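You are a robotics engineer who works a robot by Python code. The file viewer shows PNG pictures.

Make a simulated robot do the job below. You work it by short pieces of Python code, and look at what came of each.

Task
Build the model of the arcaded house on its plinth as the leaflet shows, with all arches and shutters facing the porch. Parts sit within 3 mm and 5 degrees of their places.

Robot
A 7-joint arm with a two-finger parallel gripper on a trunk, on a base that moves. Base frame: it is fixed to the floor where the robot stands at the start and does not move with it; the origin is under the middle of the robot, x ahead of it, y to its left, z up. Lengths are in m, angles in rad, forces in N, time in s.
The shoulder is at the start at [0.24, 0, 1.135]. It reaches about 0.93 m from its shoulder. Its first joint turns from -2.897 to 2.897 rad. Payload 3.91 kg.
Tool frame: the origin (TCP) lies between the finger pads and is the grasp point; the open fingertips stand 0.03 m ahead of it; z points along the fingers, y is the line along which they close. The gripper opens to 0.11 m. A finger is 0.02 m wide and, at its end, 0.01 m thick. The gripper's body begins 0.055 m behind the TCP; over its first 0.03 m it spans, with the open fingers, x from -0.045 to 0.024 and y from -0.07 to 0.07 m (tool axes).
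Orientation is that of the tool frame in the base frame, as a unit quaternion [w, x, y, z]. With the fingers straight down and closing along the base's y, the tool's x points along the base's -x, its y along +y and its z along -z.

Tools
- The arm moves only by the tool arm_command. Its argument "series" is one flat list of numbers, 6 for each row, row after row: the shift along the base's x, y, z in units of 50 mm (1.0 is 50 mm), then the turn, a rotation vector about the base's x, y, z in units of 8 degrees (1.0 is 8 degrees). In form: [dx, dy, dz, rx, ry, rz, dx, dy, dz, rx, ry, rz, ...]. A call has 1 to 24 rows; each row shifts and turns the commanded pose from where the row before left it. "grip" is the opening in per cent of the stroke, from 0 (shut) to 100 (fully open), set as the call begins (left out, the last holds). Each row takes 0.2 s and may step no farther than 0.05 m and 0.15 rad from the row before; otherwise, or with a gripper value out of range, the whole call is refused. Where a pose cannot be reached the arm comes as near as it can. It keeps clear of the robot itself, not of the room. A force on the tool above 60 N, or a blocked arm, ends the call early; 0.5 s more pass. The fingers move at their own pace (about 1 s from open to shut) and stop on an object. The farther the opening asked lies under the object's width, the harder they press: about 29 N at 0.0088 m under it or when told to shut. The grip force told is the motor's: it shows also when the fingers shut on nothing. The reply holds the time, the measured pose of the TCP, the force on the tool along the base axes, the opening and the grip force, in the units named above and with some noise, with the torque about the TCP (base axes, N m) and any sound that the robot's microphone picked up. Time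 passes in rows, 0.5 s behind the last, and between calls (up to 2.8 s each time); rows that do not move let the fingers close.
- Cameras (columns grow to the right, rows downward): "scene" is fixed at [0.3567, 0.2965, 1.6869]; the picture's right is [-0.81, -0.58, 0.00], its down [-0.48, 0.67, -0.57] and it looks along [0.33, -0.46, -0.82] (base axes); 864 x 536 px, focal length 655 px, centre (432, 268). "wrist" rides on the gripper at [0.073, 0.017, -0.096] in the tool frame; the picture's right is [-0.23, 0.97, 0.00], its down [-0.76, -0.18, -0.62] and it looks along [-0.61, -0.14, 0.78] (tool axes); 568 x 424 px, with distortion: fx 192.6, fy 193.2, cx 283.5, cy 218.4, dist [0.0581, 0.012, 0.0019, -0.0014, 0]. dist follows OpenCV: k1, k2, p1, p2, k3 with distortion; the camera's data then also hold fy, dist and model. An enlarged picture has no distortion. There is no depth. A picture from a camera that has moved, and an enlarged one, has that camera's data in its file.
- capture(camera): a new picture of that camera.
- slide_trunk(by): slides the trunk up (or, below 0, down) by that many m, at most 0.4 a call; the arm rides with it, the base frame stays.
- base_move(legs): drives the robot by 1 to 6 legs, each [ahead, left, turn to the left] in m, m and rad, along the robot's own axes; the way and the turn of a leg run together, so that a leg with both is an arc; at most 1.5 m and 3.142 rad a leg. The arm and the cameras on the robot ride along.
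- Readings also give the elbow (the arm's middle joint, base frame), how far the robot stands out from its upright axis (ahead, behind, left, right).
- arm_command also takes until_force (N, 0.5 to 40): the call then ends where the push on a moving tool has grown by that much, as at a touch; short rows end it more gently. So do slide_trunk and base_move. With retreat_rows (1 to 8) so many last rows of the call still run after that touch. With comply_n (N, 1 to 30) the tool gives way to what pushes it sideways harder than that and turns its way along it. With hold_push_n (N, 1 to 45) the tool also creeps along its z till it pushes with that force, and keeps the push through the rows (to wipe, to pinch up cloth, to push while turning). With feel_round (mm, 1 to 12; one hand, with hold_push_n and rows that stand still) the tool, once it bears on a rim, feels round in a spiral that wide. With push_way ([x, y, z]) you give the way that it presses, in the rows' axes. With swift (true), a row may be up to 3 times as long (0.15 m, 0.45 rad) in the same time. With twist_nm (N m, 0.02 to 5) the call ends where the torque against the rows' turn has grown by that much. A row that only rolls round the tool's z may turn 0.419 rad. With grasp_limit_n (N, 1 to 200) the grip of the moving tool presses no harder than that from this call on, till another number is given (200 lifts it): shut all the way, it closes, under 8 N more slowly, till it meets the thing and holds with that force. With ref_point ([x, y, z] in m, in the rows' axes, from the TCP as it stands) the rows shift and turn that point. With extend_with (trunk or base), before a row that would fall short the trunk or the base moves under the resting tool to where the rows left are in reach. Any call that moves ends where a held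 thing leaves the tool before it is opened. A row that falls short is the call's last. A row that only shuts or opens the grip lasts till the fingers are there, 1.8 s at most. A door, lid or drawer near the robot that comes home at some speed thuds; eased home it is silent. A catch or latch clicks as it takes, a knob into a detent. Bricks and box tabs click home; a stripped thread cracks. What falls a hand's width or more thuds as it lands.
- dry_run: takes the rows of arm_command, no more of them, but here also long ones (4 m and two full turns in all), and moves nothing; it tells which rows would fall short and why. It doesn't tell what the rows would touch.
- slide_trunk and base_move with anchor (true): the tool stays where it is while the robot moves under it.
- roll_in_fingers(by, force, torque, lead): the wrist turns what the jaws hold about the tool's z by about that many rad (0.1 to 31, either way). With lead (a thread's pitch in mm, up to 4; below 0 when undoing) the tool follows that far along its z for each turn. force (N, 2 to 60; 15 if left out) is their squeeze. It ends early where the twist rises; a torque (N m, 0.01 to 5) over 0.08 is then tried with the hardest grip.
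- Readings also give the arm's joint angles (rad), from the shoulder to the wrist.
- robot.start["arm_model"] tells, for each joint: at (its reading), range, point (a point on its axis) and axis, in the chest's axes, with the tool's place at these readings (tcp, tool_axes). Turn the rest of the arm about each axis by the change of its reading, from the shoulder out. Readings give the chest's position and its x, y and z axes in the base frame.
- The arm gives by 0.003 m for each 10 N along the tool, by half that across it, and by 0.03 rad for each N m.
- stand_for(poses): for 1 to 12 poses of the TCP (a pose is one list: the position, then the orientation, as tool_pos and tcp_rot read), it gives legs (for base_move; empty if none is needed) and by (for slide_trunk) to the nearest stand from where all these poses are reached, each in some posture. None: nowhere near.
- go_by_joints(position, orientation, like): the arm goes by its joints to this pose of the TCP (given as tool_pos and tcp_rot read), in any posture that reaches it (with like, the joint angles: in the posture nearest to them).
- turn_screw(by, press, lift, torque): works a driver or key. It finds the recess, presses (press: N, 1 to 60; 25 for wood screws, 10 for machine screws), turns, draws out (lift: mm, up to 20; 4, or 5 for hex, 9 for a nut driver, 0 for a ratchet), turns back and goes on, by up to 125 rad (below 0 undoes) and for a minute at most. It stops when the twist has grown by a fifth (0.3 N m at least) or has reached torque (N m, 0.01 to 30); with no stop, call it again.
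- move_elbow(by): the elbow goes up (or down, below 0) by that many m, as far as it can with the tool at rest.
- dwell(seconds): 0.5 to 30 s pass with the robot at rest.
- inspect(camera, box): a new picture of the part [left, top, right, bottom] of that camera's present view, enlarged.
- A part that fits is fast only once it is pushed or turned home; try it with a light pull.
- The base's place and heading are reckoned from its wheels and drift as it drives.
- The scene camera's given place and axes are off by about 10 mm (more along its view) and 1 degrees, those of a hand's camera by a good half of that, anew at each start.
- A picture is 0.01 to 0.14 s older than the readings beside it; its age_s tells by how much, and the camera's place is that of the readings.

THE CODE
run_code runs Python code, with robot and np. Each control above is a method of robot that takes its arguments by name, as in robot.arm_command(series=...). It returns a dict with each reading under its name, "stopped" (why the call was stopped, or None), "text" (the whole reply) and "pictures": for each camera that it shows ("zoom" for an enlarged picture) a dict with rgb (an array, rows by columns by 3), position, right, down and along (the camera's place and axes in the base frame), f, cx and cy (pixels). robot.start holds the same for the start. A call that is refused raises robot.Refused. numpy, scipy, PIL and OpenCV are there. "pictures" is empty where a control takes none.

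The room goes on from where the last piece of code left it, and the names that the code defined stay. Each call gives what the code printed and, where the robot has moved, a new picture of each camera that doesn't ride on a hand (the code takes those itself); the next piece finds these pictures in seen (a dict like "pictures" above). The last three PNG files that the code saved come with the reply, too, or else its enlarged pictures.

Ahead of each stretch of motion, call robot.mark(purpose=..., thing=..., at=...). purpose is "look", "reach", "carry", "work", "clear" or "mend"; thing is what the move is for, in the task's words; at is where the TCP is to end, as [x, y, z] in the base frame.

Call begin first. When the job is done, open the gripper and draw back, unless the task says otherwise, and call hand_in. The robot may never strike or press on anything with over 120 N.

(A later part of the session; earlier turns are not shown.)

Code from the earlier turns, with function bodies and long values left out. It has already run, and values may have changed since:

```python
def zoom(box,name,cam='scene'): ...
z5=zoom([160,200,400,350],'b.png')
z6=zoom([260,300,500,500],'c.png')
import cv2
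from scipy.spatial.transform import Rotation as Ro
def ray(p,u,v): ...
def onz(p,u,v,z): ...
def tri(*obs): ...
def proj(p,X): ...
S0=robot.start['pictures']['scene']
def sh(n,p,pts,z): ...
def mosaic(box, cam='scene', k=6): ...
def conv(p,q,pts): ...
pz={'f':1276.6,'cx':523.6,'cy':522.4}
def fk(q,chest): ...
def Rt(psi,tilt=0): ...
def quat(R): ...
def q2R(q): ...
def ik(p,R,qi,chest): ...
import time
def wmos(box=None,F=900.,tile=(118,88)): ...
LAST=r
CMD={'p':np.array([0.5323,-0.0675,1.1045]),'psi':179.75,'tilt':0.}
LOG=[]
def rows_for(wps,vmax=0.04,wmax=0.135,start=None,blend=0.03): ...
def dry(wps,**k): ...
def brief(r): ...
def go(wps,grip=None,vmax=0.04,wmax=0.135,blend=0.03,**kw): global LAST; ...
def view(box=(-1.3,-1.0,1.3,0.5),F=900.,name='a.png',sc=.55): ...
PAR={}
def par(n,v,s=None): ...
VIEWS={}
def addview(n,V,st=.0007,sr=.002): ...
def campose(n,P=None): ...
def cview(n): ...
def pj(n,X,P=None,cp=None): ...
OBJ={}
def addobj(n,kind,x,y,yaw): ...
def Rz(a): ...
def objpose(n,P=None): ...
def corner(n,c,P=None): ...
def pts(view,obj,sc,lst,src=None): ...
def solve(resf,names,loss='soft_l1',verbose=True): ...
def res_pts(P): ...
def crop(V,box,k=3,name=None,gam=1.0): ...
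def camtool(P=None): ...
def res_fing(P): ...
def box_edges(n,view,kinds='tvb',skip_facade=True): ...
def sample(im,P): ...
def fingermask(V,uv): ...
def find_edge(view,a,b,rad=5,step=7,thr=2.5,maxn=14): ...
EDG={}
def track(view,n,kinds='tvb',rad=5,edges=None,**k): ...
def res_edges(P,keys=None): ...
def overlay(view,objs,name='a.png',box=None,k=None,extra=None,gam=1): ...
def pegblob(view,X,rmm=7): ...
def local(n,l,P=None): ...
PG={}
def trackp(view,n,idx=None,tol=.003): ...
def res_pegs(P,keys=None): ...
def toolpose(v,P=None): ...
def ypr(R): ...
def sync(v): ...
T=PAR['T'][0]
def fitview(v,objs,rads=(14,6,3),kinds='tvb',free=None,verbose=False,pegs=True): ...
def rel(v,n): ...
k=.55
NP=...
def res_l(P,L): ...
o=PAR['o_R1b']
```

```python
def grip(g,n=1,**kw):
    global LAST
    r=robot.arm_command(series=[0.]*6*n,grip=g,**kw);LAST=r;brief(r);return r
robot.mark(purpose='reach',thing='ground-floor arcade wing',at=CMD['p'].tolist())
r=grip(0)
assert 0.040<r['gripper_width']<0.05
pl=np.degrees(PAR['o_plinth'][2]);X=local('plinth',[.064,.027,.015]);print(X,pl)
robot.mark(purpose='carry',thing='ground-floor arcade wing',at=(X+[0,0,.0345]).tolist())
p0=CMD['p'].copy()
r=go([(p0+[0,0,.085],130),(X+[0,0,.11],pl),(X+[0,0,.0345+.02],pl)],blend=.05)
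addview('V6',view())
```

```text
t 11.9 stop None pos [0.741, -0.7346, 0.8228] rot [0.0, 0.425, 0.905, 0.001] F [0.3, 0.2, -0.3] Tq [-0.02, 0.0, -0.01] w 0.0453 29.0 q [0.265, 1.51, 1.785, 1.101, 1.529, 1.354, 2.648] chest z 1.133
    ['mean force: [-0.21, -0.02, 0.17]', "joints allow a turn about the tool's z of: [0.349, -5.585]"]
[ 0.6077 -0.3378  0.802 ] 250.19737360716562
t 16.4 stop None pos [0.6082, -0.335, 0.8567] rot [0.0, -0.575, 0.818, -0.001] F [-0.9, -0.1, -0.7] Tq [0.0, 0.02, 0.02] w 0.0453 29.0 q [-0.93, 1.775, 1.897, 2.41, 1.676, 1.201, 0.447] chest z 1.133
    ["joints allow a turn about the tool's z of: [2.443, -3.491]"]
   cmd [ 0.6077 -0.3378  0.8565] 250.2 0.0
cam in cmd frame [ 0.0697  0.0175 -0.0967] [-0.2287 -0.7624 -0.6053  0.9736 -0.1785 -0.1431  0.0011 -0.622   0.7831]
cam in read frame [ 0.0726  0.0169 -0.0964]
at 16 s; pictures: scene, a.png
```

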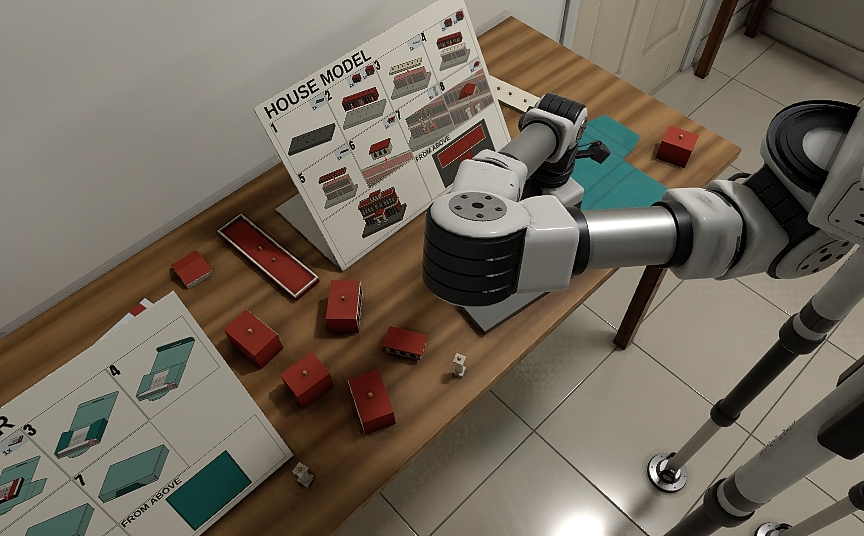

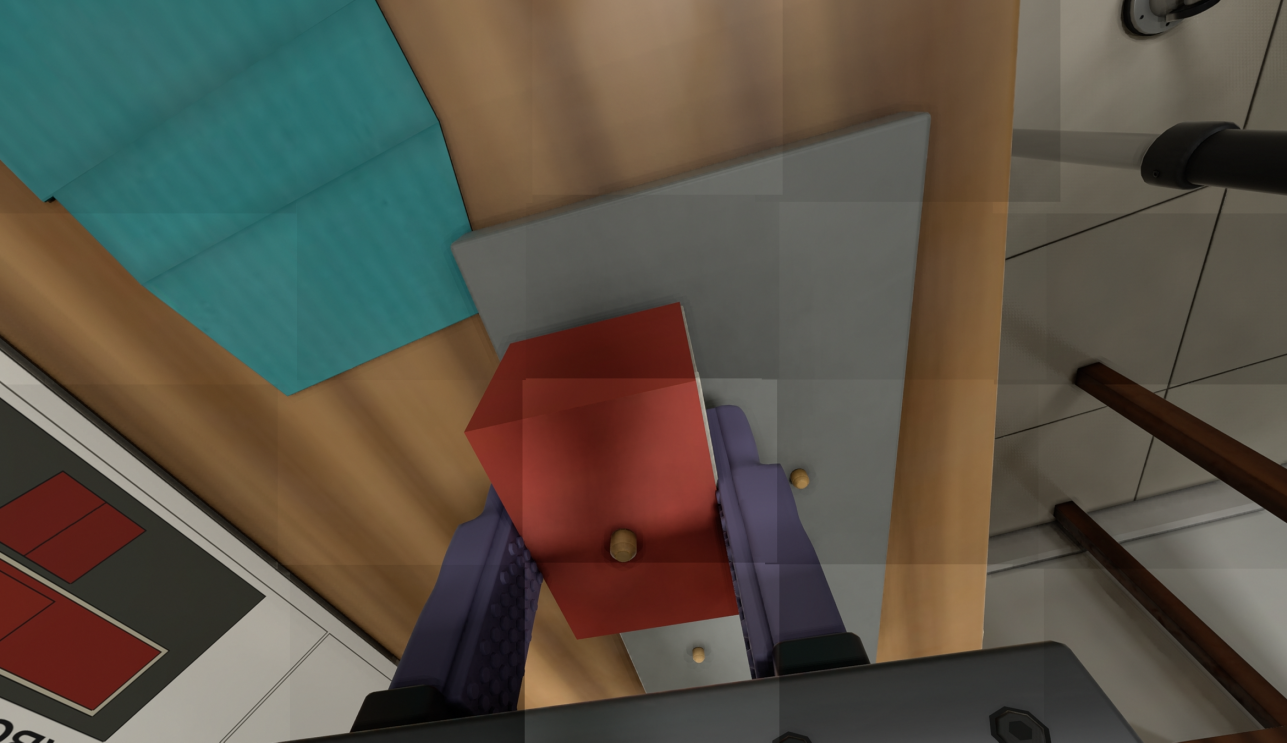

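```python
def wmos(box=None,F=900.):
    c=robot.capture(camera='wrist');p0=c['pictures']['wrist']
    x0,y0,x1,y1=box
    Wd,Hh=int((x1-x0)*F),int((y1-y0)*F)
    acc=np.zeros((Hh,Wd,3),'f4');wt=np.zeros((Hh,Wd),'f4')
    nx=int(np.ceil((x1-x0)/(568/F*0.88)));ny=int(np.ceil((y1-y0)/(424/F*0.88)))
    idp=dict(p0,position=np.zeros(3),right=np.array([1.,0,0]),down=np.array([0,1.,0]),along=np.array([0,0,1.]))
    cs=[(i,j) for j in range(ny) for i in range(nx)];cs.sort(key=lambda c:abs(c[0]-(nx-1)/2)+abs(c[1]-(ny-1)/2))
    for i,j in cs:
        m_=.025;a0=x0+(x1-x0)*i/nx-m_;a1=x0+(x1-x0)*(i+1)/nx+m_;b0=y0+(y1-y0)*j/ny-m_;b1=y0+(y1-y0)*(j+1)/ny+m_
        uv=proj(idp,np.array([[a0,b0,1],[a1,b0,1],[a0,b1,1],[a1,b1,1]]))
        bx=[max(0,uv[:,0].min()),max(0,uv[:,1].min()),min(568,uv[:,0].max()),min(424,uv[:,1].max())]
        p=robot.inspect(camera='wrist',box=[float(v) for v in bx])['pictures']['zoom']
        s=F/p['f'];M=np.array([[s,0,-x0*F-s*p['cx']+(s-1)*0.5],[0,s,-y0*F-s*p['cy']+(s-1)*0.5]])
        w=cv2.warpAffine(p['rgb'],M,(Wd,Hh),flags=cv2.INTER_CUBIC,borderMode=cv2.BORDER_REPLICATE).astype('f4')
        h_,w_=p['rgb'].shape[:2];yy,xx=np.mgrid[:h_,:w_];ramp=np.clip(np.minimum(np.minimum(xx,w_-1-xx),np.minimum(yy,h_-1-yy))/40.,0,1).astype('f4')
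        m=cv2.warpAffine(ramp,M,(Wd,Hh));ov=(m>.05)&(wt>.05)
        if ov.sum()>200: w*=np.clip((acc[ov]/wt[ov][:,None]).sum()/w[ov].sum(),.5,2)
        acc+=w*m[...,None];wt+=m
    q={k:p0[k] for k in('position','right','down','along')}
    q.update(rgb=np.clip(acc/np.maximum(wt,1e-4)[...,None],0,255).astype('u1'),f=F,cx=-x0*F,cy=-y0*F,cam='wrist')
    return q
addview('V6',view(name=None))
def held(name,kind,v,l,rv=(0,0,0)):
    """free object placed from a guess in the tool frame (base centre l, turn rv in deg)"""
    p,R=toolpose(v);Ro_=R@np.diag([1,-1,-1.])@Ro.from_rotvec(np.radians(rv)).as_matrix();t=p+R@np.array(l)
    yaw=np.arctan2(Ro_[1,0],Ro_[0,0]);tl=Ro.from_matrix(Ro_@Rz(-yaw)).as_rotvec()
    OBJ[name]=dict(kind=kind,mode='free');par('o_'+name,np.r_[t,yaw,tl[:2]],[.004,.002,.004,.02,.02,.02])
def inpl(n,ref='plinth'):
    t,R=objpose(n);t0,R0=objpose(ref);return R0.T@(t-t0)*1000,np.degrees(Ro.from_matrix(R0.T@R).as_rotvec())
fitview('V6',['plinth'])
held('h6','wing','V6',[-.0005,0,.0344]);fitview('V6',['h6'],free=['o_h6'])
print(rel('V6','h6'),inpl('h6'))
overlay('V6',['plinth','h6'],'a.png');
```

```text
cam in cmd frame [ 0.0697  0.0175 -0.0967] [-0.2287 -0.7624 -0.6053  0.9736 -0.1785 -0.1431  0.0011 -0.622   0.7831]
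cam in read frame [ 0.0726  0.0169 -0.0964]
V6 edges [4] pegs [2] med 0.65 max 3.3 v [-0.6766 -1.3661 -0.4727 -0.2221  0.6361  0.4045]
V6 edges [5] pegs [1] med 0.06 max 0.2 v [-0.6766 -1.3661 -0.4727 -0.2221  0.6361  0.4045]
(array([-0.0005, -0.0002,  0.0348]), array([ 0.0525, -0.0764,  0.2937])) (array([61.525 , 27.0089, 34.4815]), array([ 0.0739, -0.1328,  0.2093]))
at 16 s; pictures: a.png
```

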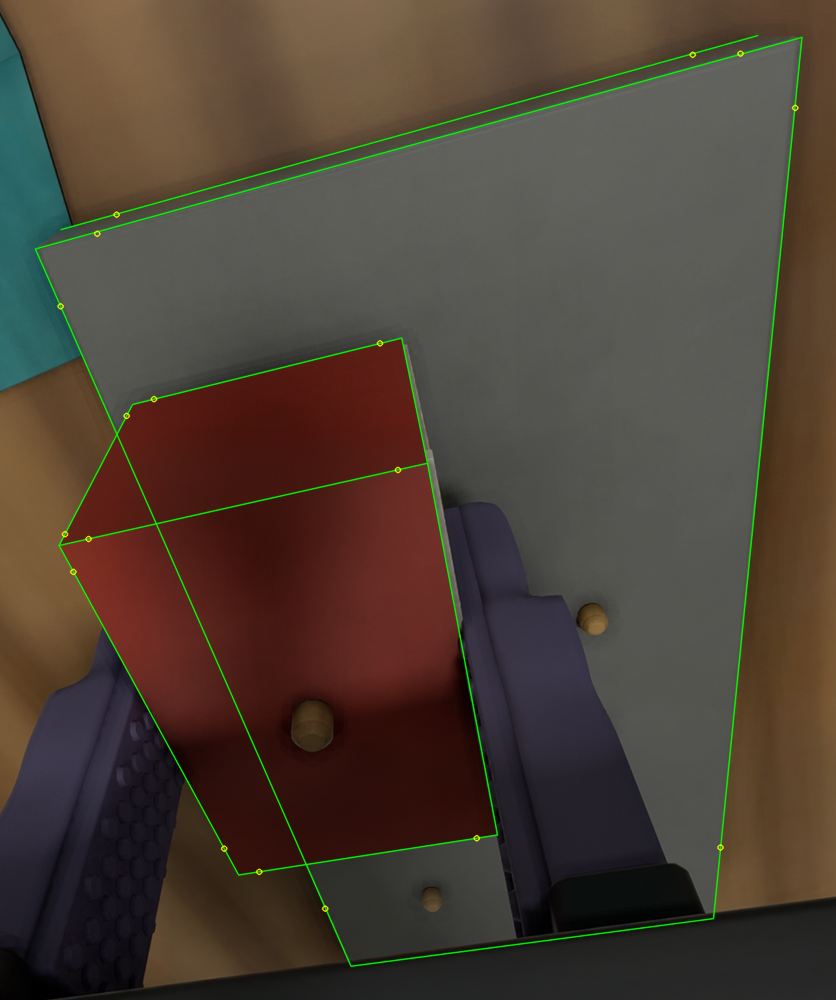

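```python
EDG.pop(('V4','R1'),None);PG.pop(('V4','R1'),None)
def gba(verbose=False,only=None):
    used=set(['he','sc','T','fing'])
    for (v,n),L in list(EDG.items())+list(PG.items()):
        if L: used|={'v_'+v,'o_'+n,'d_'+OBJ[n]['kind'],VIEWS[v].get('sc','sc')}
    names=[n for n in PAR if n in used]
    return solve(lambda P:np.r_[res_pts(P)/4,res_fing(P),res_edges(P),res_pegs(P)],names,loss='cauchy',verbose=verbose)
t=time.time();gba(True);print(time.time()-t)
print(inpl('h6'),rel('V6','h6'));print(res_edges(PAR,[('V6','plinth')]),res_pegs(PAR,[('V6','plinth')]))
```

```text
he [ 3.9 -4.7 -1.1 -3.1  5.1  6.5] +- [0.3 2.  2.5 1.1 1.4 1.2] 
sc [  1.8  13.2  10.2  10.9 -13.8 -14.7] +- [1.4 0.9 3.3 0.6 0.7 1.3] 
T [787.2] +- [3.2] 
d_plinth [239.5 124.5  15.7] +- [0.2 0.1 0.1] 
d_wing [70.  46.  45.1] +- [0.1 0.1 0.1] 
d_uwing [70.1 46.  45.1] +- [0.1 0.1 0.1] 
d_mid [56.1 46.  44.9] +- [0.1 0.1 0.1] 
d_mid2 [56. 46. 45.] +- [0.1 0.1 0.1] 
d_slab [204.1  52.1  10. ] +- [0.1 0.1 0.1] 
d_roof [203.9  51.9  14.7] +- [0.1 0.1 0.1] 
d_dormer [62.5 35.7 24.5] +- [0.2 0.2 0.5] 
d_porch [55.3 48.3 10.1] +- [0.2 1.5 0.4] 
o_plinth [ 603.8 -267.8 4366.6] +- [0.6 0.4 1.4] yaw 250.19
o_R1 [ 757.6 -735.  2266.1] +- [0.5 0.5 2.3] yaw 129.84
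o_R2 [ 496.  -664.7  101.1] +- [0.5 0.5 2.6] yaw 5.80
o_slab [ 881.8 -631.8 3108.3] +- [0.5 0.5 1.6] yaw 178.09
o_A [ 790.5  -44.5 5292.5] +- [0.9 0.5 2.7] yaw 303.24
o_B [ 870.2   79.6 6199.3] +- [1.1 0.6 2.1] yaw 355.19
o_C [ 756.3   85.4 1309.7] +- [1.  0.5 2.6] yaw 75.04
o_D [ 657.    58.6 2532.9] +- [1.  0.5 2.2] yaw 145.13
o_roof [ 971.5  -55.2 3011.4] +- [0.9 0.7 1.6] yaw 172.54
o_dormer [ 675.4  -48.7 3478.9] +- [0.9 0.5 2.8] yaw 199.32
o_porch [1059.8   36.1 2883.1] +- [1.1 1.1 4.7] yaw 165.19
v_V0 [ 0.1  2.3  1.4 -0.5  0.  -0.5] +- [1.1 0.7 0.7 1.4 1.4 1.1] 
v_V1 [ 0.7  0.9 -0.1  0.7 -0.1  1.1] +- [0.7 0.6 0.5 1.2 1.3 1. ] 
v_V2 [ 0.2  0.  -0.  -0.  -0.4 -0.5] +- [0.5 0.4 0.4 1.2 1.2 1. ] 
v_V3 [ 0.3 -0.  -0.3  0.8  0.1 -0.3] +- [0.4 0.4 0.4 1.5 1.2 1.1] 
fing [ 9.7 22.2  1.   0.1] +- [0.1 3.4 0.4 0.7] 
v_V4 [ 0.2 -0.2  0.3 -0.5  0.2  0.3] +- [0.5 0.4 0.7 1.9 1.9 1.5] 
v_V5 [-0.4  0.3  0.5 -0.8  0.1  0.3] +- [0.4 0.4 0.4 1.5 1.5 1.7] 
o_R1c [ 741.6 -735.5 2268.5] +- [0.5 0.5 2.6] yaw 129.98
v_V6 [-0.5 -0.3 -0.5 -0.   1.   0.3] +- [0.5 0.6 0.4 1.4 1.7 1.1] 
o_h6 [  608.4  -334.9   821.7 -1913.     -2.     -0.9] +- [0.6 0.4 3.2 2.3 2.1 3.4] yaw -109.61
52.03986716270447
(array([61.5958, 27.0276, 34.5085]), array([ 0.0846, -0.0893,  0.2039])) (array([ 0.0001, -0.0001,  0.0345]), array([ 0.0852, -0.0373,  0.2833]))
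[ 2.0488 -2.3843 -0.9091  0.0819 -0.6695 -0.1209 -0.2977  0.4387] [ 0.4177  0.316  -0.0462  0.344 ]
at 16 s; pictures: none, as the robot has not moved
```

```python
def delta(n,target,ref='plinth',yaw=0.):
    """base-frame shift and yaw that bring the held part to target (m, ref frame)"""
    t,R=objpose(n);t0,R0=objpose(ref);d=t0+R0@np.array(target)-t
    dy=yaw-np.degrees(Ro.from_matrix(R0.T@R).as_rotvec()[2]);return d,dy
def look(v,kind,l,rv,refs=('plinth',),box=(-.7,-.9,1.0,.45),name='a.png',kinds='tvb'):
    addview(v,view(box,name=None),.001,.002)
    fitview(v,list(refs),rads=(10,5,3))
    h='h'+v;held(h,kind,v,l,rv);fitview(v,[h],free=['o_'+h],rads=(8,4,3),kinds=kinds)
    a=rel(v,h);b=inpl(h);print('in hand',(a[0]*1000).round(2),a[1].round(2),'in plinth',b[0].round(2),b[1].round(2))
    if name: overlay(v,list(refs)+[h],name)
    return h
l6,rv6=rel('V6','h6')
d,dy=delta('h6',[.064,.027,.0158+.009])
r=go([(CMD['p']+d,CMD['psi']+dy)],vmax=.008)
h=look('V7','wing',l6,rv6)
```

```text
t 17.3 stop None pos [0.6061, -0.3392, 0.8468] rot [0.0, -0.57, 0.821, -0.001] F [-0.1, -0.2, -0.2] Tq [0.0, 0.0, 0.01] w 0.0453 28.9 q [-0.909, 1.759, 1.925, 2.405, 1.707, 1.194, 0.435] chest z 1.1329
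    ["joints allow a turn about the tool's z of: [2.618, -3.491]"]
   cmd [ 0.6068 -0.34    0.8468] 249.99 0.0
cam in cmd frame [ 0.0717  0.0167 -0.0957] [-0.2323 -0.7613 -0.6053  0.9726 -0.1828 -0.1435 -0.0014 -0.6221  0.7829]
cam in read frame [ 0.0725  0.015  -0.0956]
V7 edges [4] pegs [3] med 0.39 max 3.8 v [-1.4143  0.6239 -0.0146  0.362   1.1716 -0.4132]
V7 edges [5] pegs [1] med 0.1 max 0.2 v [-1.4143  0.6239 -0.0146  0.362   1.1716 -0.4132]
in hand [ 0.07 -0.15 34.56] [ 0.1  -0.03  0.29] in plinth [65.41 26.58 24.32] [-0.06 -0.03 -0.25]
at 17 s; pictures: scene, a.png
```

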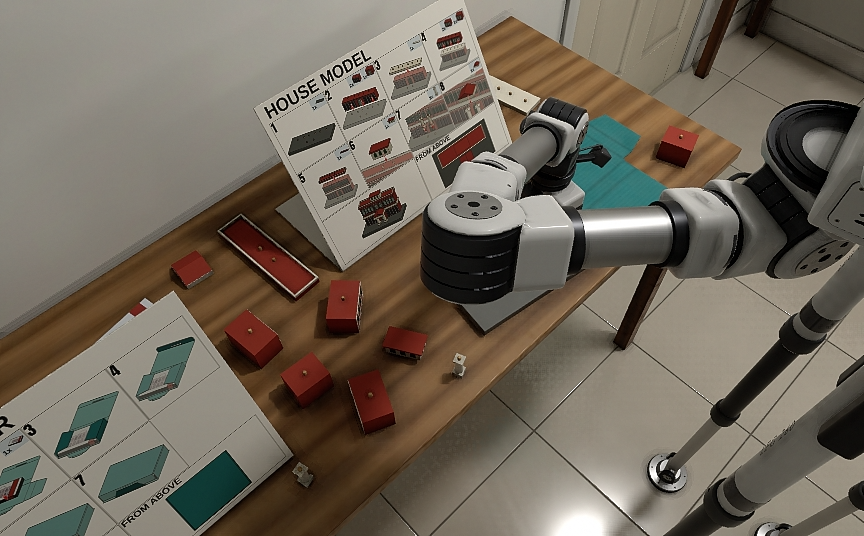

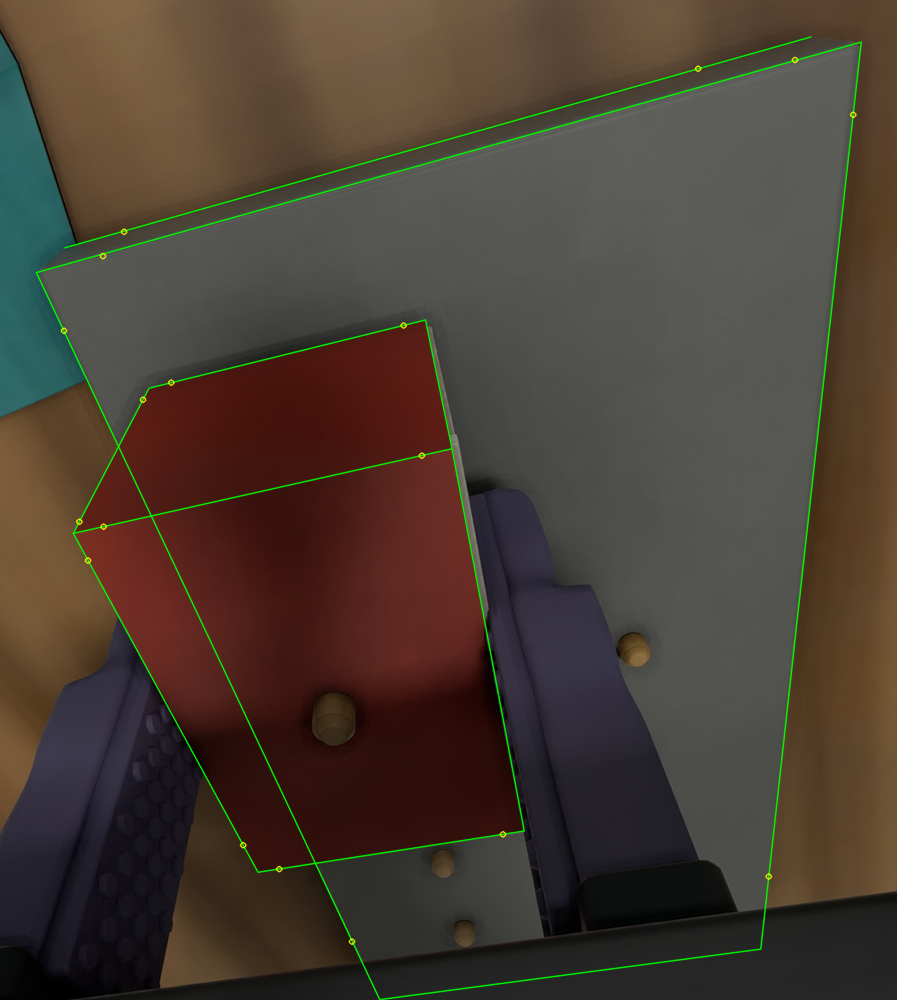

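```python
def press(d,dy,depth,force=15,step=.002,pre=.001,**kw):
    """trim by d (xy) and dy, then go down by depth with a force stop"""
    global LAST
    n=int(np.ceil((depth-pre)/step))
    rows=[[d[0]/.05,d[1]/.05,-pre/.05,0,0,dy/8],[0]*6]+[[0,0,-(depth-pre)/n/.05,0,0,0]]*n+[[0]*6]*2
    r=robot.arm_command(series=np.array(rows,float).ravel().tolist(),until_force=force,**kw);LAST=r
    CMD['p']=CMD['p']+[d[0],d[1],-depth];CMD['psi']+=dy;brief(r);print('   cmd',CMD['p'])
    if r['stopped']: CMD['p'][2]=r['tool_pos'][2]
    return r
d,dy=delta(h,[.064,.027,.0158]);print(d,dy)
robot.mark(purpose='work',thing='ground-floor arcade wing',at=(CMD['p']+d).tolist())
r=press(d,dy*.6,-d[2]+.004,force=14)
h=look('V8','wing',l6,rv6)
```

```text
[ 0.0009  0.0012 -0.0085] 0.25023248468629095
t 19.5 stop None pos [0.6067, -0.3373, 0.838] rot [-0.001, -0.572, 0.82, 0.001] F [2.9, 5.0, 11.9] Tq [0.01, 0.06, 0.03] w 0.0453 28.8 q [-0.904, 1.745, 1.95, 2.396, 1.731, 1.189, 0.429] chest z 1.1331
    ['mean force: [2.34, 3.07, 11.21]', "joints allow a turn about the tool's z of: [2.618, -3.491]"]
   cmd [ 0.6077 -0.3389  0.8343]
cam in cmd frame [ 0.0709  0.0187 -0.1001] [-0.2341 -0.7601 -0.6062  0.9722 -0.1837 -0.1452 -0.0009 -0.6234  0.7819]
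cam in read frame [ 0.0722  0.0171 -0.0963]
V8 edges [4] pegs [2] med 0.49 max 4.3 v [-0.4637 -0.9029 -0.4287 -0.7089  0.91    0.6193]
V8 edges [5] pegs [1] med 0.04 max 0.2 v [-0.4637 -0.9029 -0.4287 -0.7089  0.91    0.6193]
in hand [ 0.06 -0.15 34.55] [ 0.08 -0.03  0.29] in plinth [64.26 26.65 15.87] [ 0.01  0.01 -0.15]
at 20 s; pictures: scene, a.png
```

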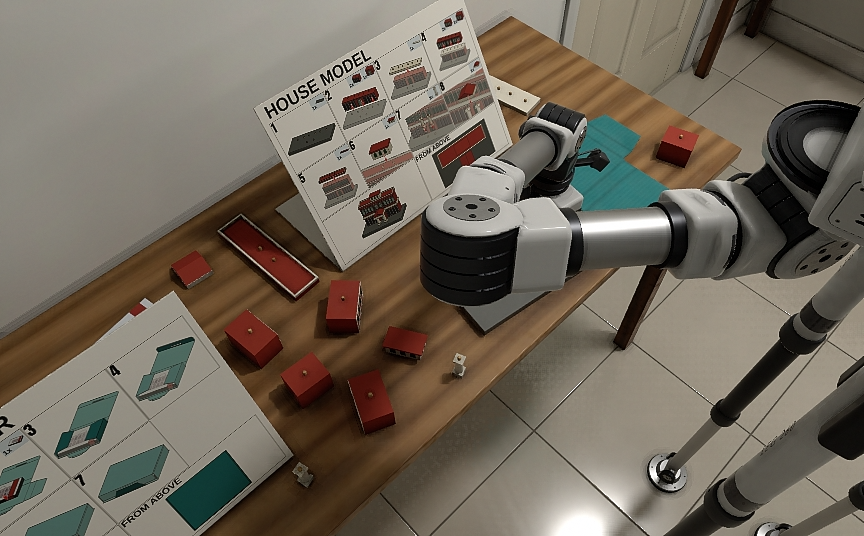

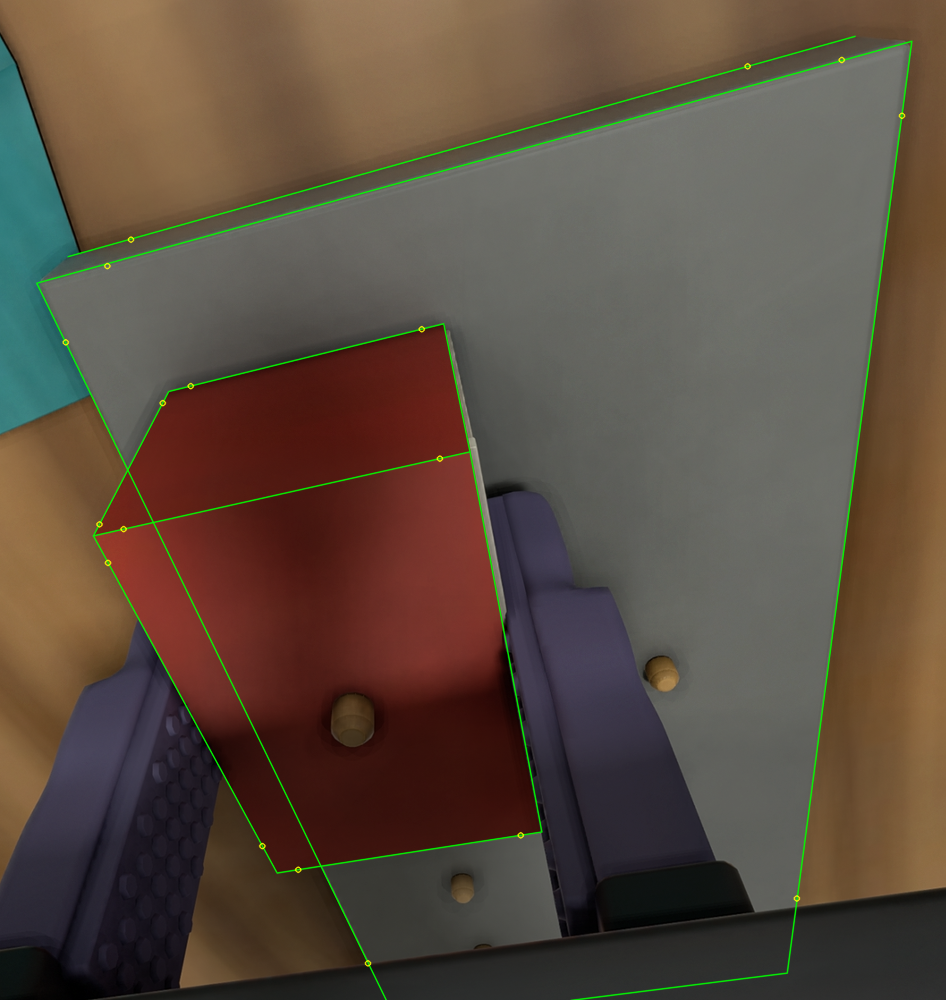

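```python
r=robot.arm_command(series=[0,0,.0025/.05,0,0,0, 0,0,.0024/.05,0,0,0]+[0]*18);LAST=r;CMD['p'][2]+=.0049;brief(r)
h=look('V9','wing',l6,rv6,name=None)
```

```text
t 20.6 stop None pos [0.6063, -0.3376, 0.8383] rot [0.002, -0.572, 0.82, 0.002] F [1.5, 3.6, -2.0] Tq [0.14, -0.06, -0.01] w 0.0453 28.8 q [-0.899, 1.747, 1.948, 2.4, 1.733, 1.192, 0.422] chest z 1.1329
    ['mean force: [2.15, 4.17, -1.63]', "joints allow a turn about the tool's z of: [2.618, -3.491]"]
cam in cmd frame [ 0.0723  0.0186 -0.0953] [-0.2349 -0.7567 -0.6101  0.9721 -0.1843 -0.1456 -0.0023 -0.6272  0.7788]
cam in read frame [ 0.0725  0.0165 -0.0966]
V9 edges [4] pegs [2] med 0.61 max 3.8 v [-0.3459 -0.3784 -0.6968 -0.2601  0.7358  2.7013]
V9 edges [5] pegs [1] med 0.05 max 0.3 v [-0.3459 -0.3784 -0.6968 -0.2601  0.7358  2.7013]
in hand [ 0.07 -0.14 34.53] [ 0.09 -0.03  0.28] in plinth [64.3  26.61 16.13] [ 0.01  0.33 -0.08]
at 21 s; pictures: scene, 277_zoom.png, 278_zoom.png, 279_zoom.png
```

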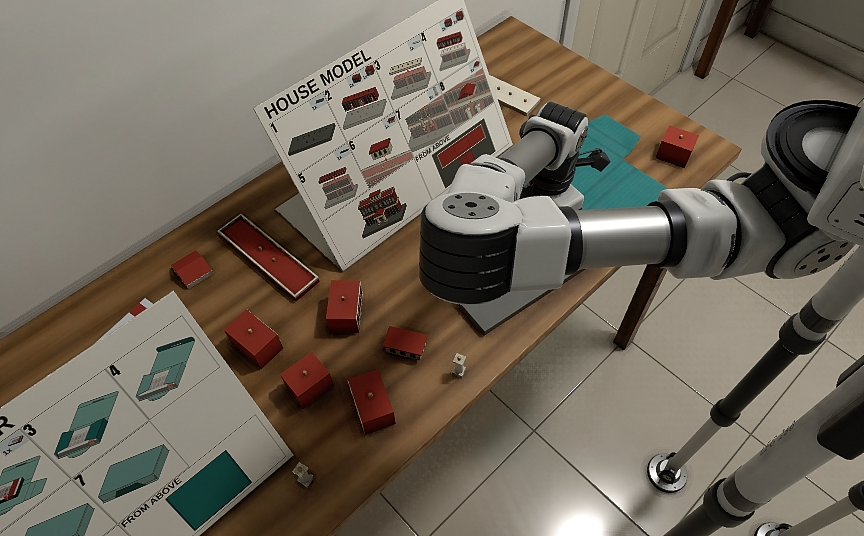

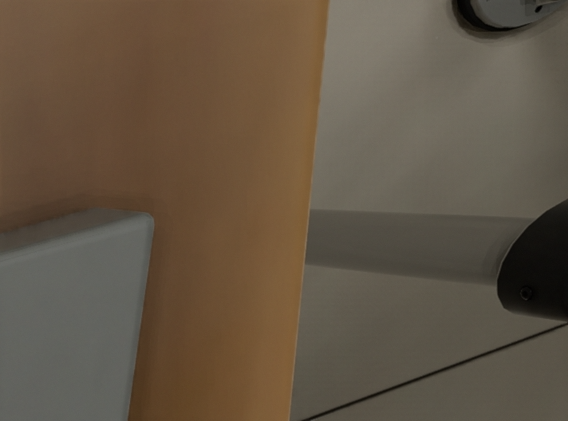

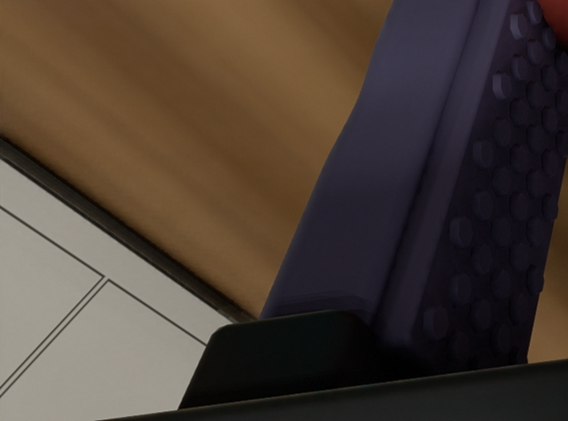

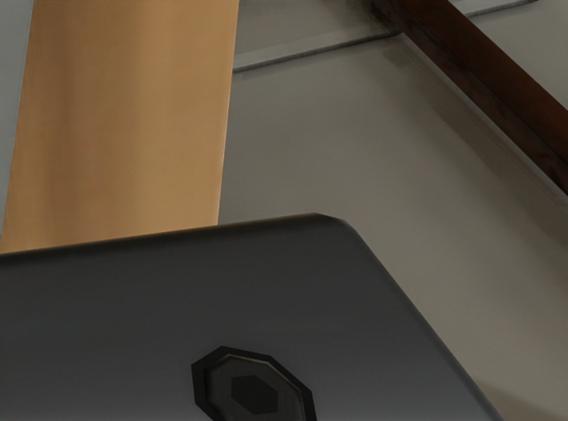

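```python
T=PAR['T'][0]
def calS(p):
    q=dict(p);c=cview('S');q.update({k:c[k] for k in('position','right','down','along')});return q
cS=calS(S0);cV0=cview('V0');cV1=cview('V1')
def line3(a1,a2,b1,b2):
    def plane(a,b):
        o,d1=ray(*a);_,d2=ray(*b);n=np.cross(d1,d2);n/=np.linalg.norm(n);return n,n@o
    return plane(a1,a2),plane(b1,b2)
c6=calS(z6);c5=calS(z5)
print('L2 base corner',tri((c6,199,416),(cV0,781/.6,179/.6),(cV1,1095/.6,139/.6)))
# right edge of leaflet 2: plane from V0, rays from scene
o,d1=ray(cV0,781/.6,179/.6);_,d2=ray(cV0,791/.6,400/.6);n=np.cross(d1,d2)
o2,d=ray(c5,52,324);print('L2 top (V0 plane)',o2+d*((o-o2)@n)/(d@n))
b0=onz(c6,199,416,T+.003);b1=onz(cV0,1228/.6,166/.6,T+.003);e=(b1-b0)/np.linalg.norm(b1-b0);print(b0,b1)
s=((b0-o2)@e)/(d@e);print('L2 top (rect)',o2+s*d,np.linalg.norm(o2+s*d-b0))
a0=onz(c5,656,253,T+.003);a1=onz(cV1,387/.6,332/.6,T+.003);e=(a1-a0)/np.linalg.norm(a1-a0);print('L1 base',a0,a1,onz(cV1,786/.6,321/.6,T+.003))
o2,d=ray(calS(pz|S0|pz),176,210);s=((a0-o2)@e)/(d@e);tl=o2+s*d;print('L1 top left',tl,'top right',tl+a1-a0,np.linalg.norm(tl-a0))
print('L1 back foot',onz(c5,417,33,T+.002))
z=zoom([90,260,234,350],'a.png')
```

```text
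L2 base corner (array([0.7054, 0.1792, 0.7936]), [0.0006, 0.0005, 0.0001])
L2 top (V0 plane) [0.8473 0.1506 1.0606]
[0.7065 0.1793 0.7902] [0.7923 0.5926 0.7902]
L2 top (rect) [0.852  0.1491 1.0545] 0.30319175670012566
L1 base [ 0.8477 -0.105   0.7902] [ 0.7631 -0.5189  0.7902] [ 0.8489 -0.1048  0.7902]
L1 top left [ 0.9939 -0.1348  1.0526] top right [ 0.9093 -0.5488  1.0526] 0.30185791934898426
L1 back foot [ 1.0335 -0.1423  0.7892]
at 21 s; pictures: a.png
```

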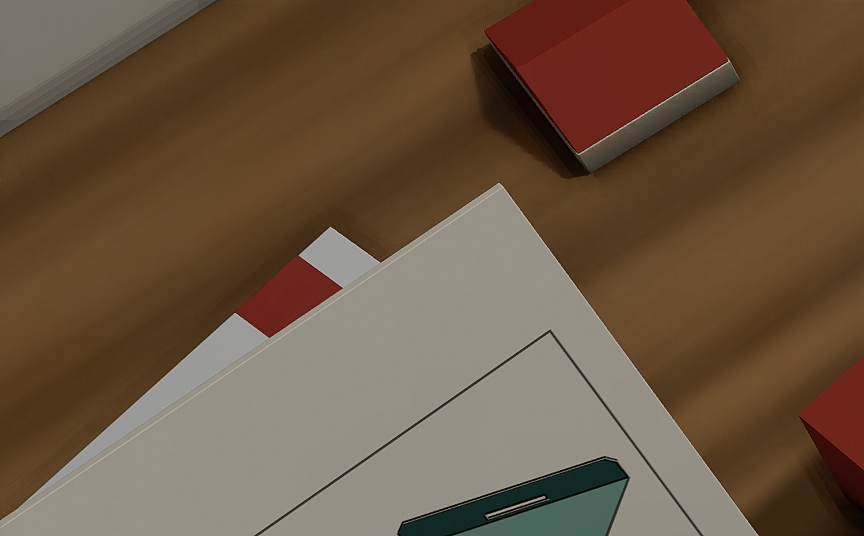

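```python
pc,Rc=camtool()
for uv in [(1062,643),(1050,641),(1167,668),(1108,601),(196,718)]:
    d=Rc@np.array([(uv[0]/.55-1170)/900,(uv[1]/.55-900)/900,1]);print(uv,[(pc+d*(z-pc[2])/d[2]).round(3) for z in(-.045,-.055,-.063)])
r=go([(CMD['p']+[.0003,.0006,-.0035],CMD['psi'])],vmax=.004)
robot.mark(purpose='clear',thing='ground-floor arcade wing',at=(CMD['p']+[0,0,.07]).tolist())
r=grip(64)
o=PAR['o_B'];yb=np.degrees(o[2])
p0=CMD['p'].copy()
W=[(p0+[0,0,.085],CMD['psi']),([.70,-.12,.925],305),([.835,.035,.90],yb)]
dry(W+[([o[0],o[1],.885],yb),([o[0],o[1],.822],yb)])
```

```text
(1062, 643) [array([-0.01 ,  0.075, -0.045]), array([ 0.008,  0.064, -0.055]), array([ 0.022,  0.056, -0.063])]
(1050, 641) [array([-0.009,  0.073, -0.045]), array([ 0.009,  0.063, -0.055]), array([ 0.022,  0.054, -0.063])]
(1167, 668) [array([-0.023,  0.096, -0.045]), array([-0.003,  0.081, -0.055]), array([ 0.013,  0.069, -0.063])]
(1108, 601) [array([ 0.   ,  0.079, -0.045]), array([ 0.016,  0.067, -0.055]), array([ 0.028,  0.058, -0.063])]
(196, 718) [array([ 0.004, -0.085, -0.045]), array([ 0.019, -0.063, -0.055]), array([ 0.031, -0.046, -0.063])]
t 21.4 stop None pos [0.6062, -0.3374, 0.838] rot [0.0, -0.571, 0.821, 0.002] F [0.7, 0.6, 8.8] Tq [0.02, 0.07, 0.05] w 0.0453 28.3 q [-0.904, 1.745, 1.95, 2.398, 1.731, 1.187, 0.429] chest z 1.1332
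    ["joints allow a turn about the tool's z of: [2.618, -3.491]"]
   cmd [ 0.608  -0.3383  0.8357] 250.14 0.0
t 22.6 stop None pos [0.6053, -0.3365, 0.8373] rot [-0.001, -0.571, 0.821, 0.001] F [0.0, 0.7, 0.7] Tq [0.0, -0.02, 0.0] w 0.0707 0.0 q [-0.904, 1.747, 1.95, 2.4, 1.731, 1.187, 0.429] chest z 1.1329
    ['mean force: [0.12, 0.07, -0.06]', "joints allow a turn about the tool's z of: [2.618, -3.491]"]
every row is in reach
at 23 s; pictures: scene
```

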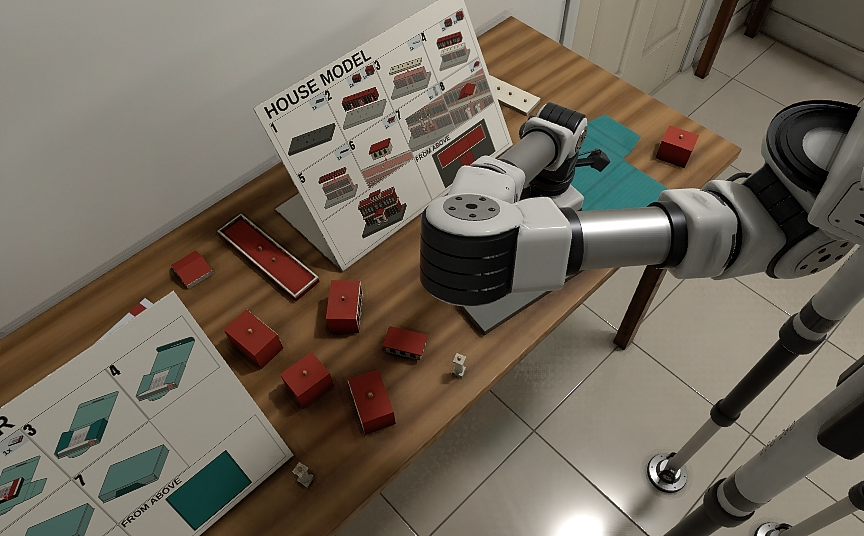

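```python
def placed(name,kind,l,yaw=0):
    X=local('plinth',l);OBJ[name]=dict(kind=kind,mode='free');par('o_'+name,np.r_[X,PAR['o_plinth'][2]+np.radians(yaw),0,0],[.003,.003,.002,.03,.02,.02])
def check(v,name,kind,l,refs=('plinth',),box=(-.7,-.9,1.0,.45),img='a.png',kinds='tvb'):
    addview(v,view(box,name=None),.001,.002);fitview(v,list(refs),rads=(10,5,3))
    placed(name,kind,l);fitview(v,[name],free=['o_'+name],rads=(8,4,3),kinds=kinds)
    b=inpl(name);print(name,'in plinth',b[0].round(2),b[1].round(2))
    if img: overlay(v,list(refs)+[name],img)
    sync(v)
check('V10','G_r','wing',[.064,.027,.0158],img=None)
p0=CMD['p'].copy()
robot.mark(purpose='reach',thing='second ground-floor arcade wing',at=[o[0],o[1],T+.035])
r=go([(p0+[0,0,.085],CMD['psi']),([.70,-.12,.925],305),([.84,.04,.895],yb)],blend=.06)
addview('V11',view())
z=zoom([120,150,408,400],'b.png')
```

```text
cam in cmd frame [ 0.0731  0.0203 -0.0987] [-0.2337 -0.7616 -0.6044  0.9723 -0.1836 -0.1446 -0.0009 -0.6215  0.7834]
cam in read frame [ 0.074   0.0168 -0.097 ]
V10 edges [4] pegs [1] med 0.56 max 3.7 v [ 1.3404  0.0556 -0.3292  0.2931 -0.5346  1.338 ]
V10 edges [5] pegs [1] med 0.06 max 0.2 v [ 1.3404  0.0556 -0.3292  0.2931 -0.5346  1.338 ]
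G_r in plinth [64.29 26.64 15.89] [ 0.03 -0.02 -0.07]
sync [-1.1138  1.0452  1.9637] -0.33 lean [-0.04  0.01 -0.  ]
t 26.4 stop None pos [0.8389, 0.0394, 0.8936] rot [0.002, 0.999, -0.039, 0.002] F [0.0, -0.1, -0.4] Tq [0.01, 0.01, -0.01] w 0.0707 0.0 q [-1.121, 1.74, 1.902, 1.271, 1.299, 1.307, -0.01] chest z 1.133
    ["joints allow a turn about the tool's z of: [2.967, -3.142]"]
   cmd [0.84  0.04  0.895] 355.19 0.0
cam in cmd frame [ 0.071   0.017  -0.0964] [-0.2206 -0.765  -0.6052  0.9753 -0.1752 -0.134  -0.0034 -0.6198  0.7847]
cam in read frame [ 0.0723  0.0171 -0.0974]
at 26 s; pictures: scene, a.png, b.png
```

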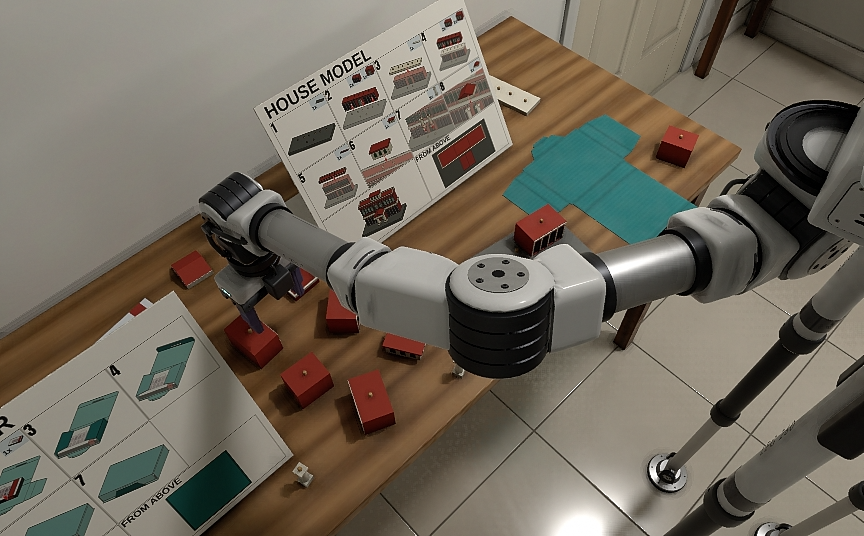

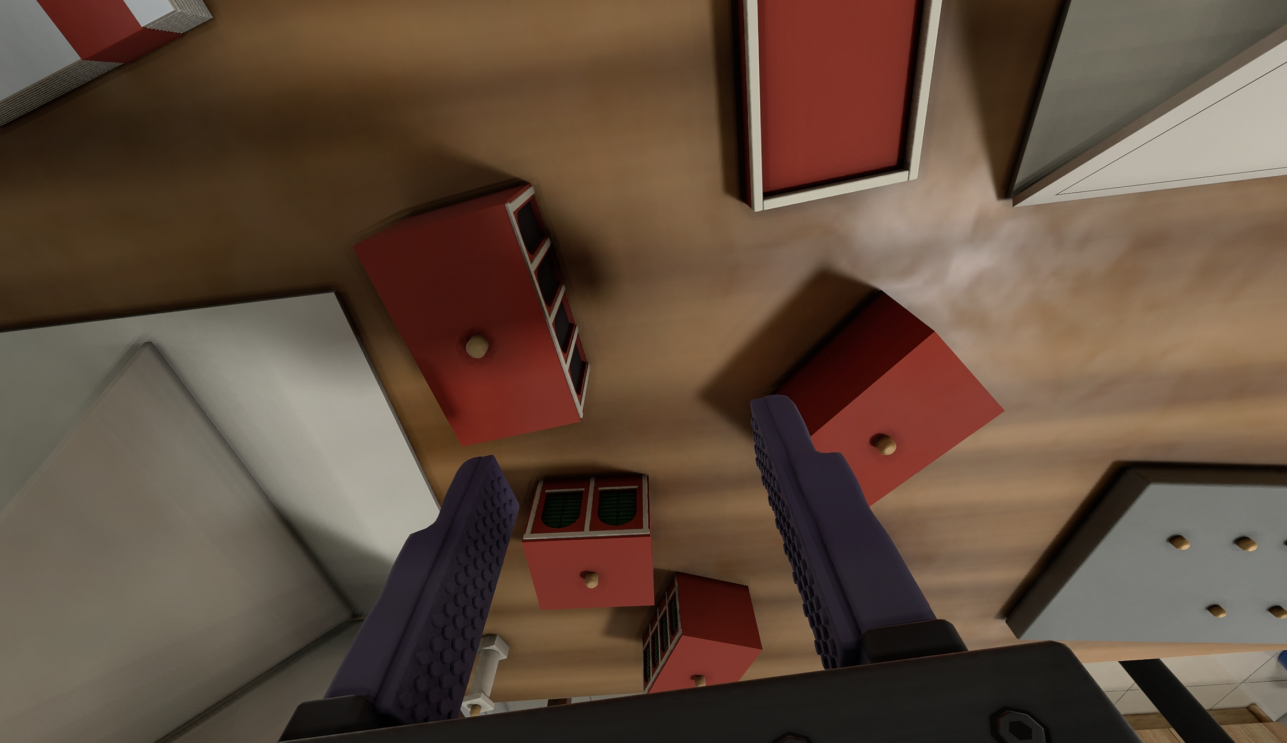

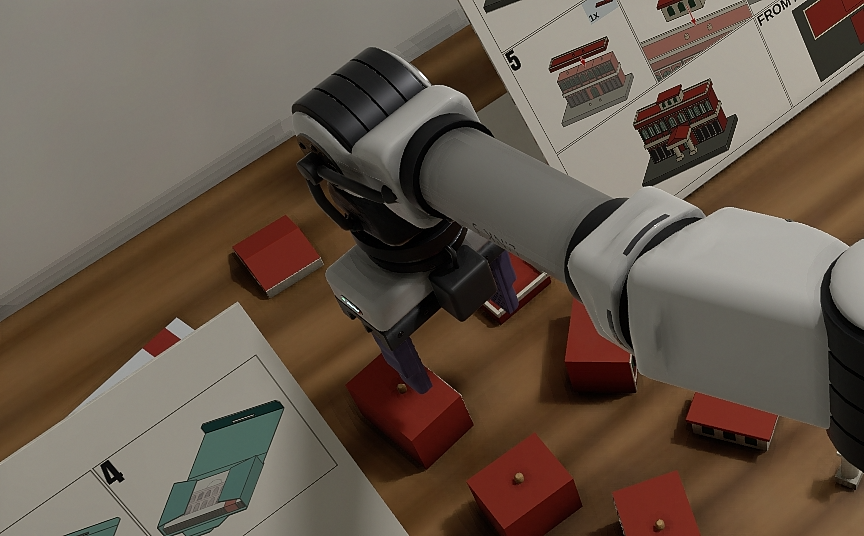

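```python
fitview('V11',['B','A','C','roof','plinth'],rads=(10,5,3))
for n in['B','A','C','roof','plinth','D']: track('V11',n,rad=3);trackp('V11',n)
for k in [k for k in list(EDG)+list(PG) if k[1].startswith('h') or k[1].startswith('G_') or k[1]=='R1c' or k[0] in('V7','V8','V9','V10','V4','V5')]:
    EDG.pop(k,None);PG.pop(k,None)
gba(True)
p,R=toolpose('V11');cz=calS(z)
for nm,uv in dict(housing_far=(326,272),housing_near=(372,328),box=(462,321),box2=(497,287),cable=(298,155),fingertip=(420,392)).items():
    print(nm,[(R.T@(onz(cz,*uv,p[2]+h)-p)).round(3) for h in((.07,.09,.11) if nm not in('cable','fingertip') else ((.19,.21) if nm=='cable' else (-.022,)))])
overlay('V11',['B','A','C','roof','plinth','D'],'a.png');
```

```text
V11 edges [5, 4, 5, 1, 3] pegs [1, 1, 1, 0, 3] med 0.47 max 2.8 v [ 0.5126 -0.1837 -0.9411  0.6595 -0.3772 -1.7246]
he [ 3.9 -5.  -0.9 -3.1  5.1  6.5] +- [0.2 3.3 4.2 1.1 1.2 1.1] 
sc [  1.2  13.   10.   10.9 -14.  -14.3] +- [1.  0.8 5.4 0.5 0.6 1.2] 
T [787.3] +- [5.3] 
d_plinth [239.5 124.4  15.6] +- [0.2 0.1 0.1] 
d_wing [70.1 46.  45.1] +- [0.1 0.1 0.1] 
d_uwing [70. 46. 45.] +- [0.1 0.1 0.1] 
d_mid [56.1 46.  44.9] +- [0.1 0.1 0.1] 
d_mid2 [56. 46. 45.] +- [0.1 0.1 0.1] 
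d_slab [204.1  52.1  10.1] +- [0.1 0.1 0.1] 
d_roof [203.9  51.9  14.7] +- [0.1 0.1 0.1] 
d_dormer [62.5 35.7 24.5] +- [0.2 0.2 0.5] 
d_porch [55.3 48.3 10.1] +- [0.2 1.5 0.4] 
o_plinth [ 603.6 -267.7 4367. ] +- [0.4 0.4 1.2] yaw 250.21
o_R1 [ 757.6 -734.8 2266.6] +- [0.6 0.5 2.3] yaw 129.87
o_R2 [ 496.  -664.6  101.5] +- [0.6 0.5 2.5] yaw 5.82
o_slab [ 881.7 -631.4 3109.1] +- [0.6 0.5 1.6] yaw 178.14
o_A [ 790.1  -44.4 5293.4] +- [0.5 0.4 2.1] yaw 303.29
o_B [ 869.8   79.6 6200.3] +- [0.6 0.5 1.6] yaw 355.25
o_C [ 755.9   85.4 1310.4] +- [0.6 0.4 2.2] yaw 75.08
o_D [ 656.7   58.6 2533.8] +- [0.6 0.4 2. ] yaw 145.18
o_roof [ 971.1  -55.1 3012. ] +- [0.5 0.5 1.4] yaw 172.57
o_dormer [ 675.1  -48.7 3479.3] +- [0.5 0.4 2.7] yaw 199.35
o_porch [1059.4   36.3 2883.6] +- [0.7 1.  4.6] yaw 165.22
v_V0 [-0.2  2.1  1.8 -0.5  0.  -0. ] +- [1.  0.7 0.7 1.3 1.3 1.1] 
v_V1 [ 0.5  0.8  0.2  0.7 -0.1  1.6] +- [0.7 0.5 0.5 1.1 1.2 0.9] 
v_V2 [ 0.2  0.   0.4 -0.1 -0.4  0. ] +- [0.5 0.5 0.4 1.1 1.1 0.9] 
v_V3 [ 0.2  0.   0.2  1.  -0.2  0.5] +- [0.6 0.5 0.4 1.5 1.2 1.2] 
fing [ 9.7 22.8  1.1  0.2] +- [0.1 5.4 0.4 0.7] 
v_V6 [-0.5 -0.2 -0.1  0.3  1.   0.7] +- [0.5 0.5 0.4 1.4 1.7 1.1] 
v_V11 [ 0.1 -0.1 -0.5  1.1  0.2 -1.2] +- [0.6 0.5 0.4 1.1 1.2 1. ] 
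housing_far [array([ 0.05 , -0.044, -0.07 ]), array([ 0.035, -0.049, -0.09 ]), array([ 0.02 , -0.054, -0.11 ])]
housing_near [array([-0.004, -0.053, -0.07 ]), array([-0.018, -0.058, -0.09 ]), array([-0.031, -0.063, -0.11 ])]
box [array([-0.044, -0.015, -0.07 ]), array([-0.056, -0.021, -0.09 ]), array([-0.069, -0.027, -0.11 ])]
box2 [array([-0.043,  0.016, -0.07 ]), array([-0.055,  0.009, -0.09 ]), array([-0.068,  0.002, -0.11 ])]
cable [array([ 0.034, -0.032, -0.19 ]), array([ 0.017, -0.039, -0.21 ])]
fingertip [array([-0.006, -0.045,  0.022])]
at 26 s; pictures: a.png
```

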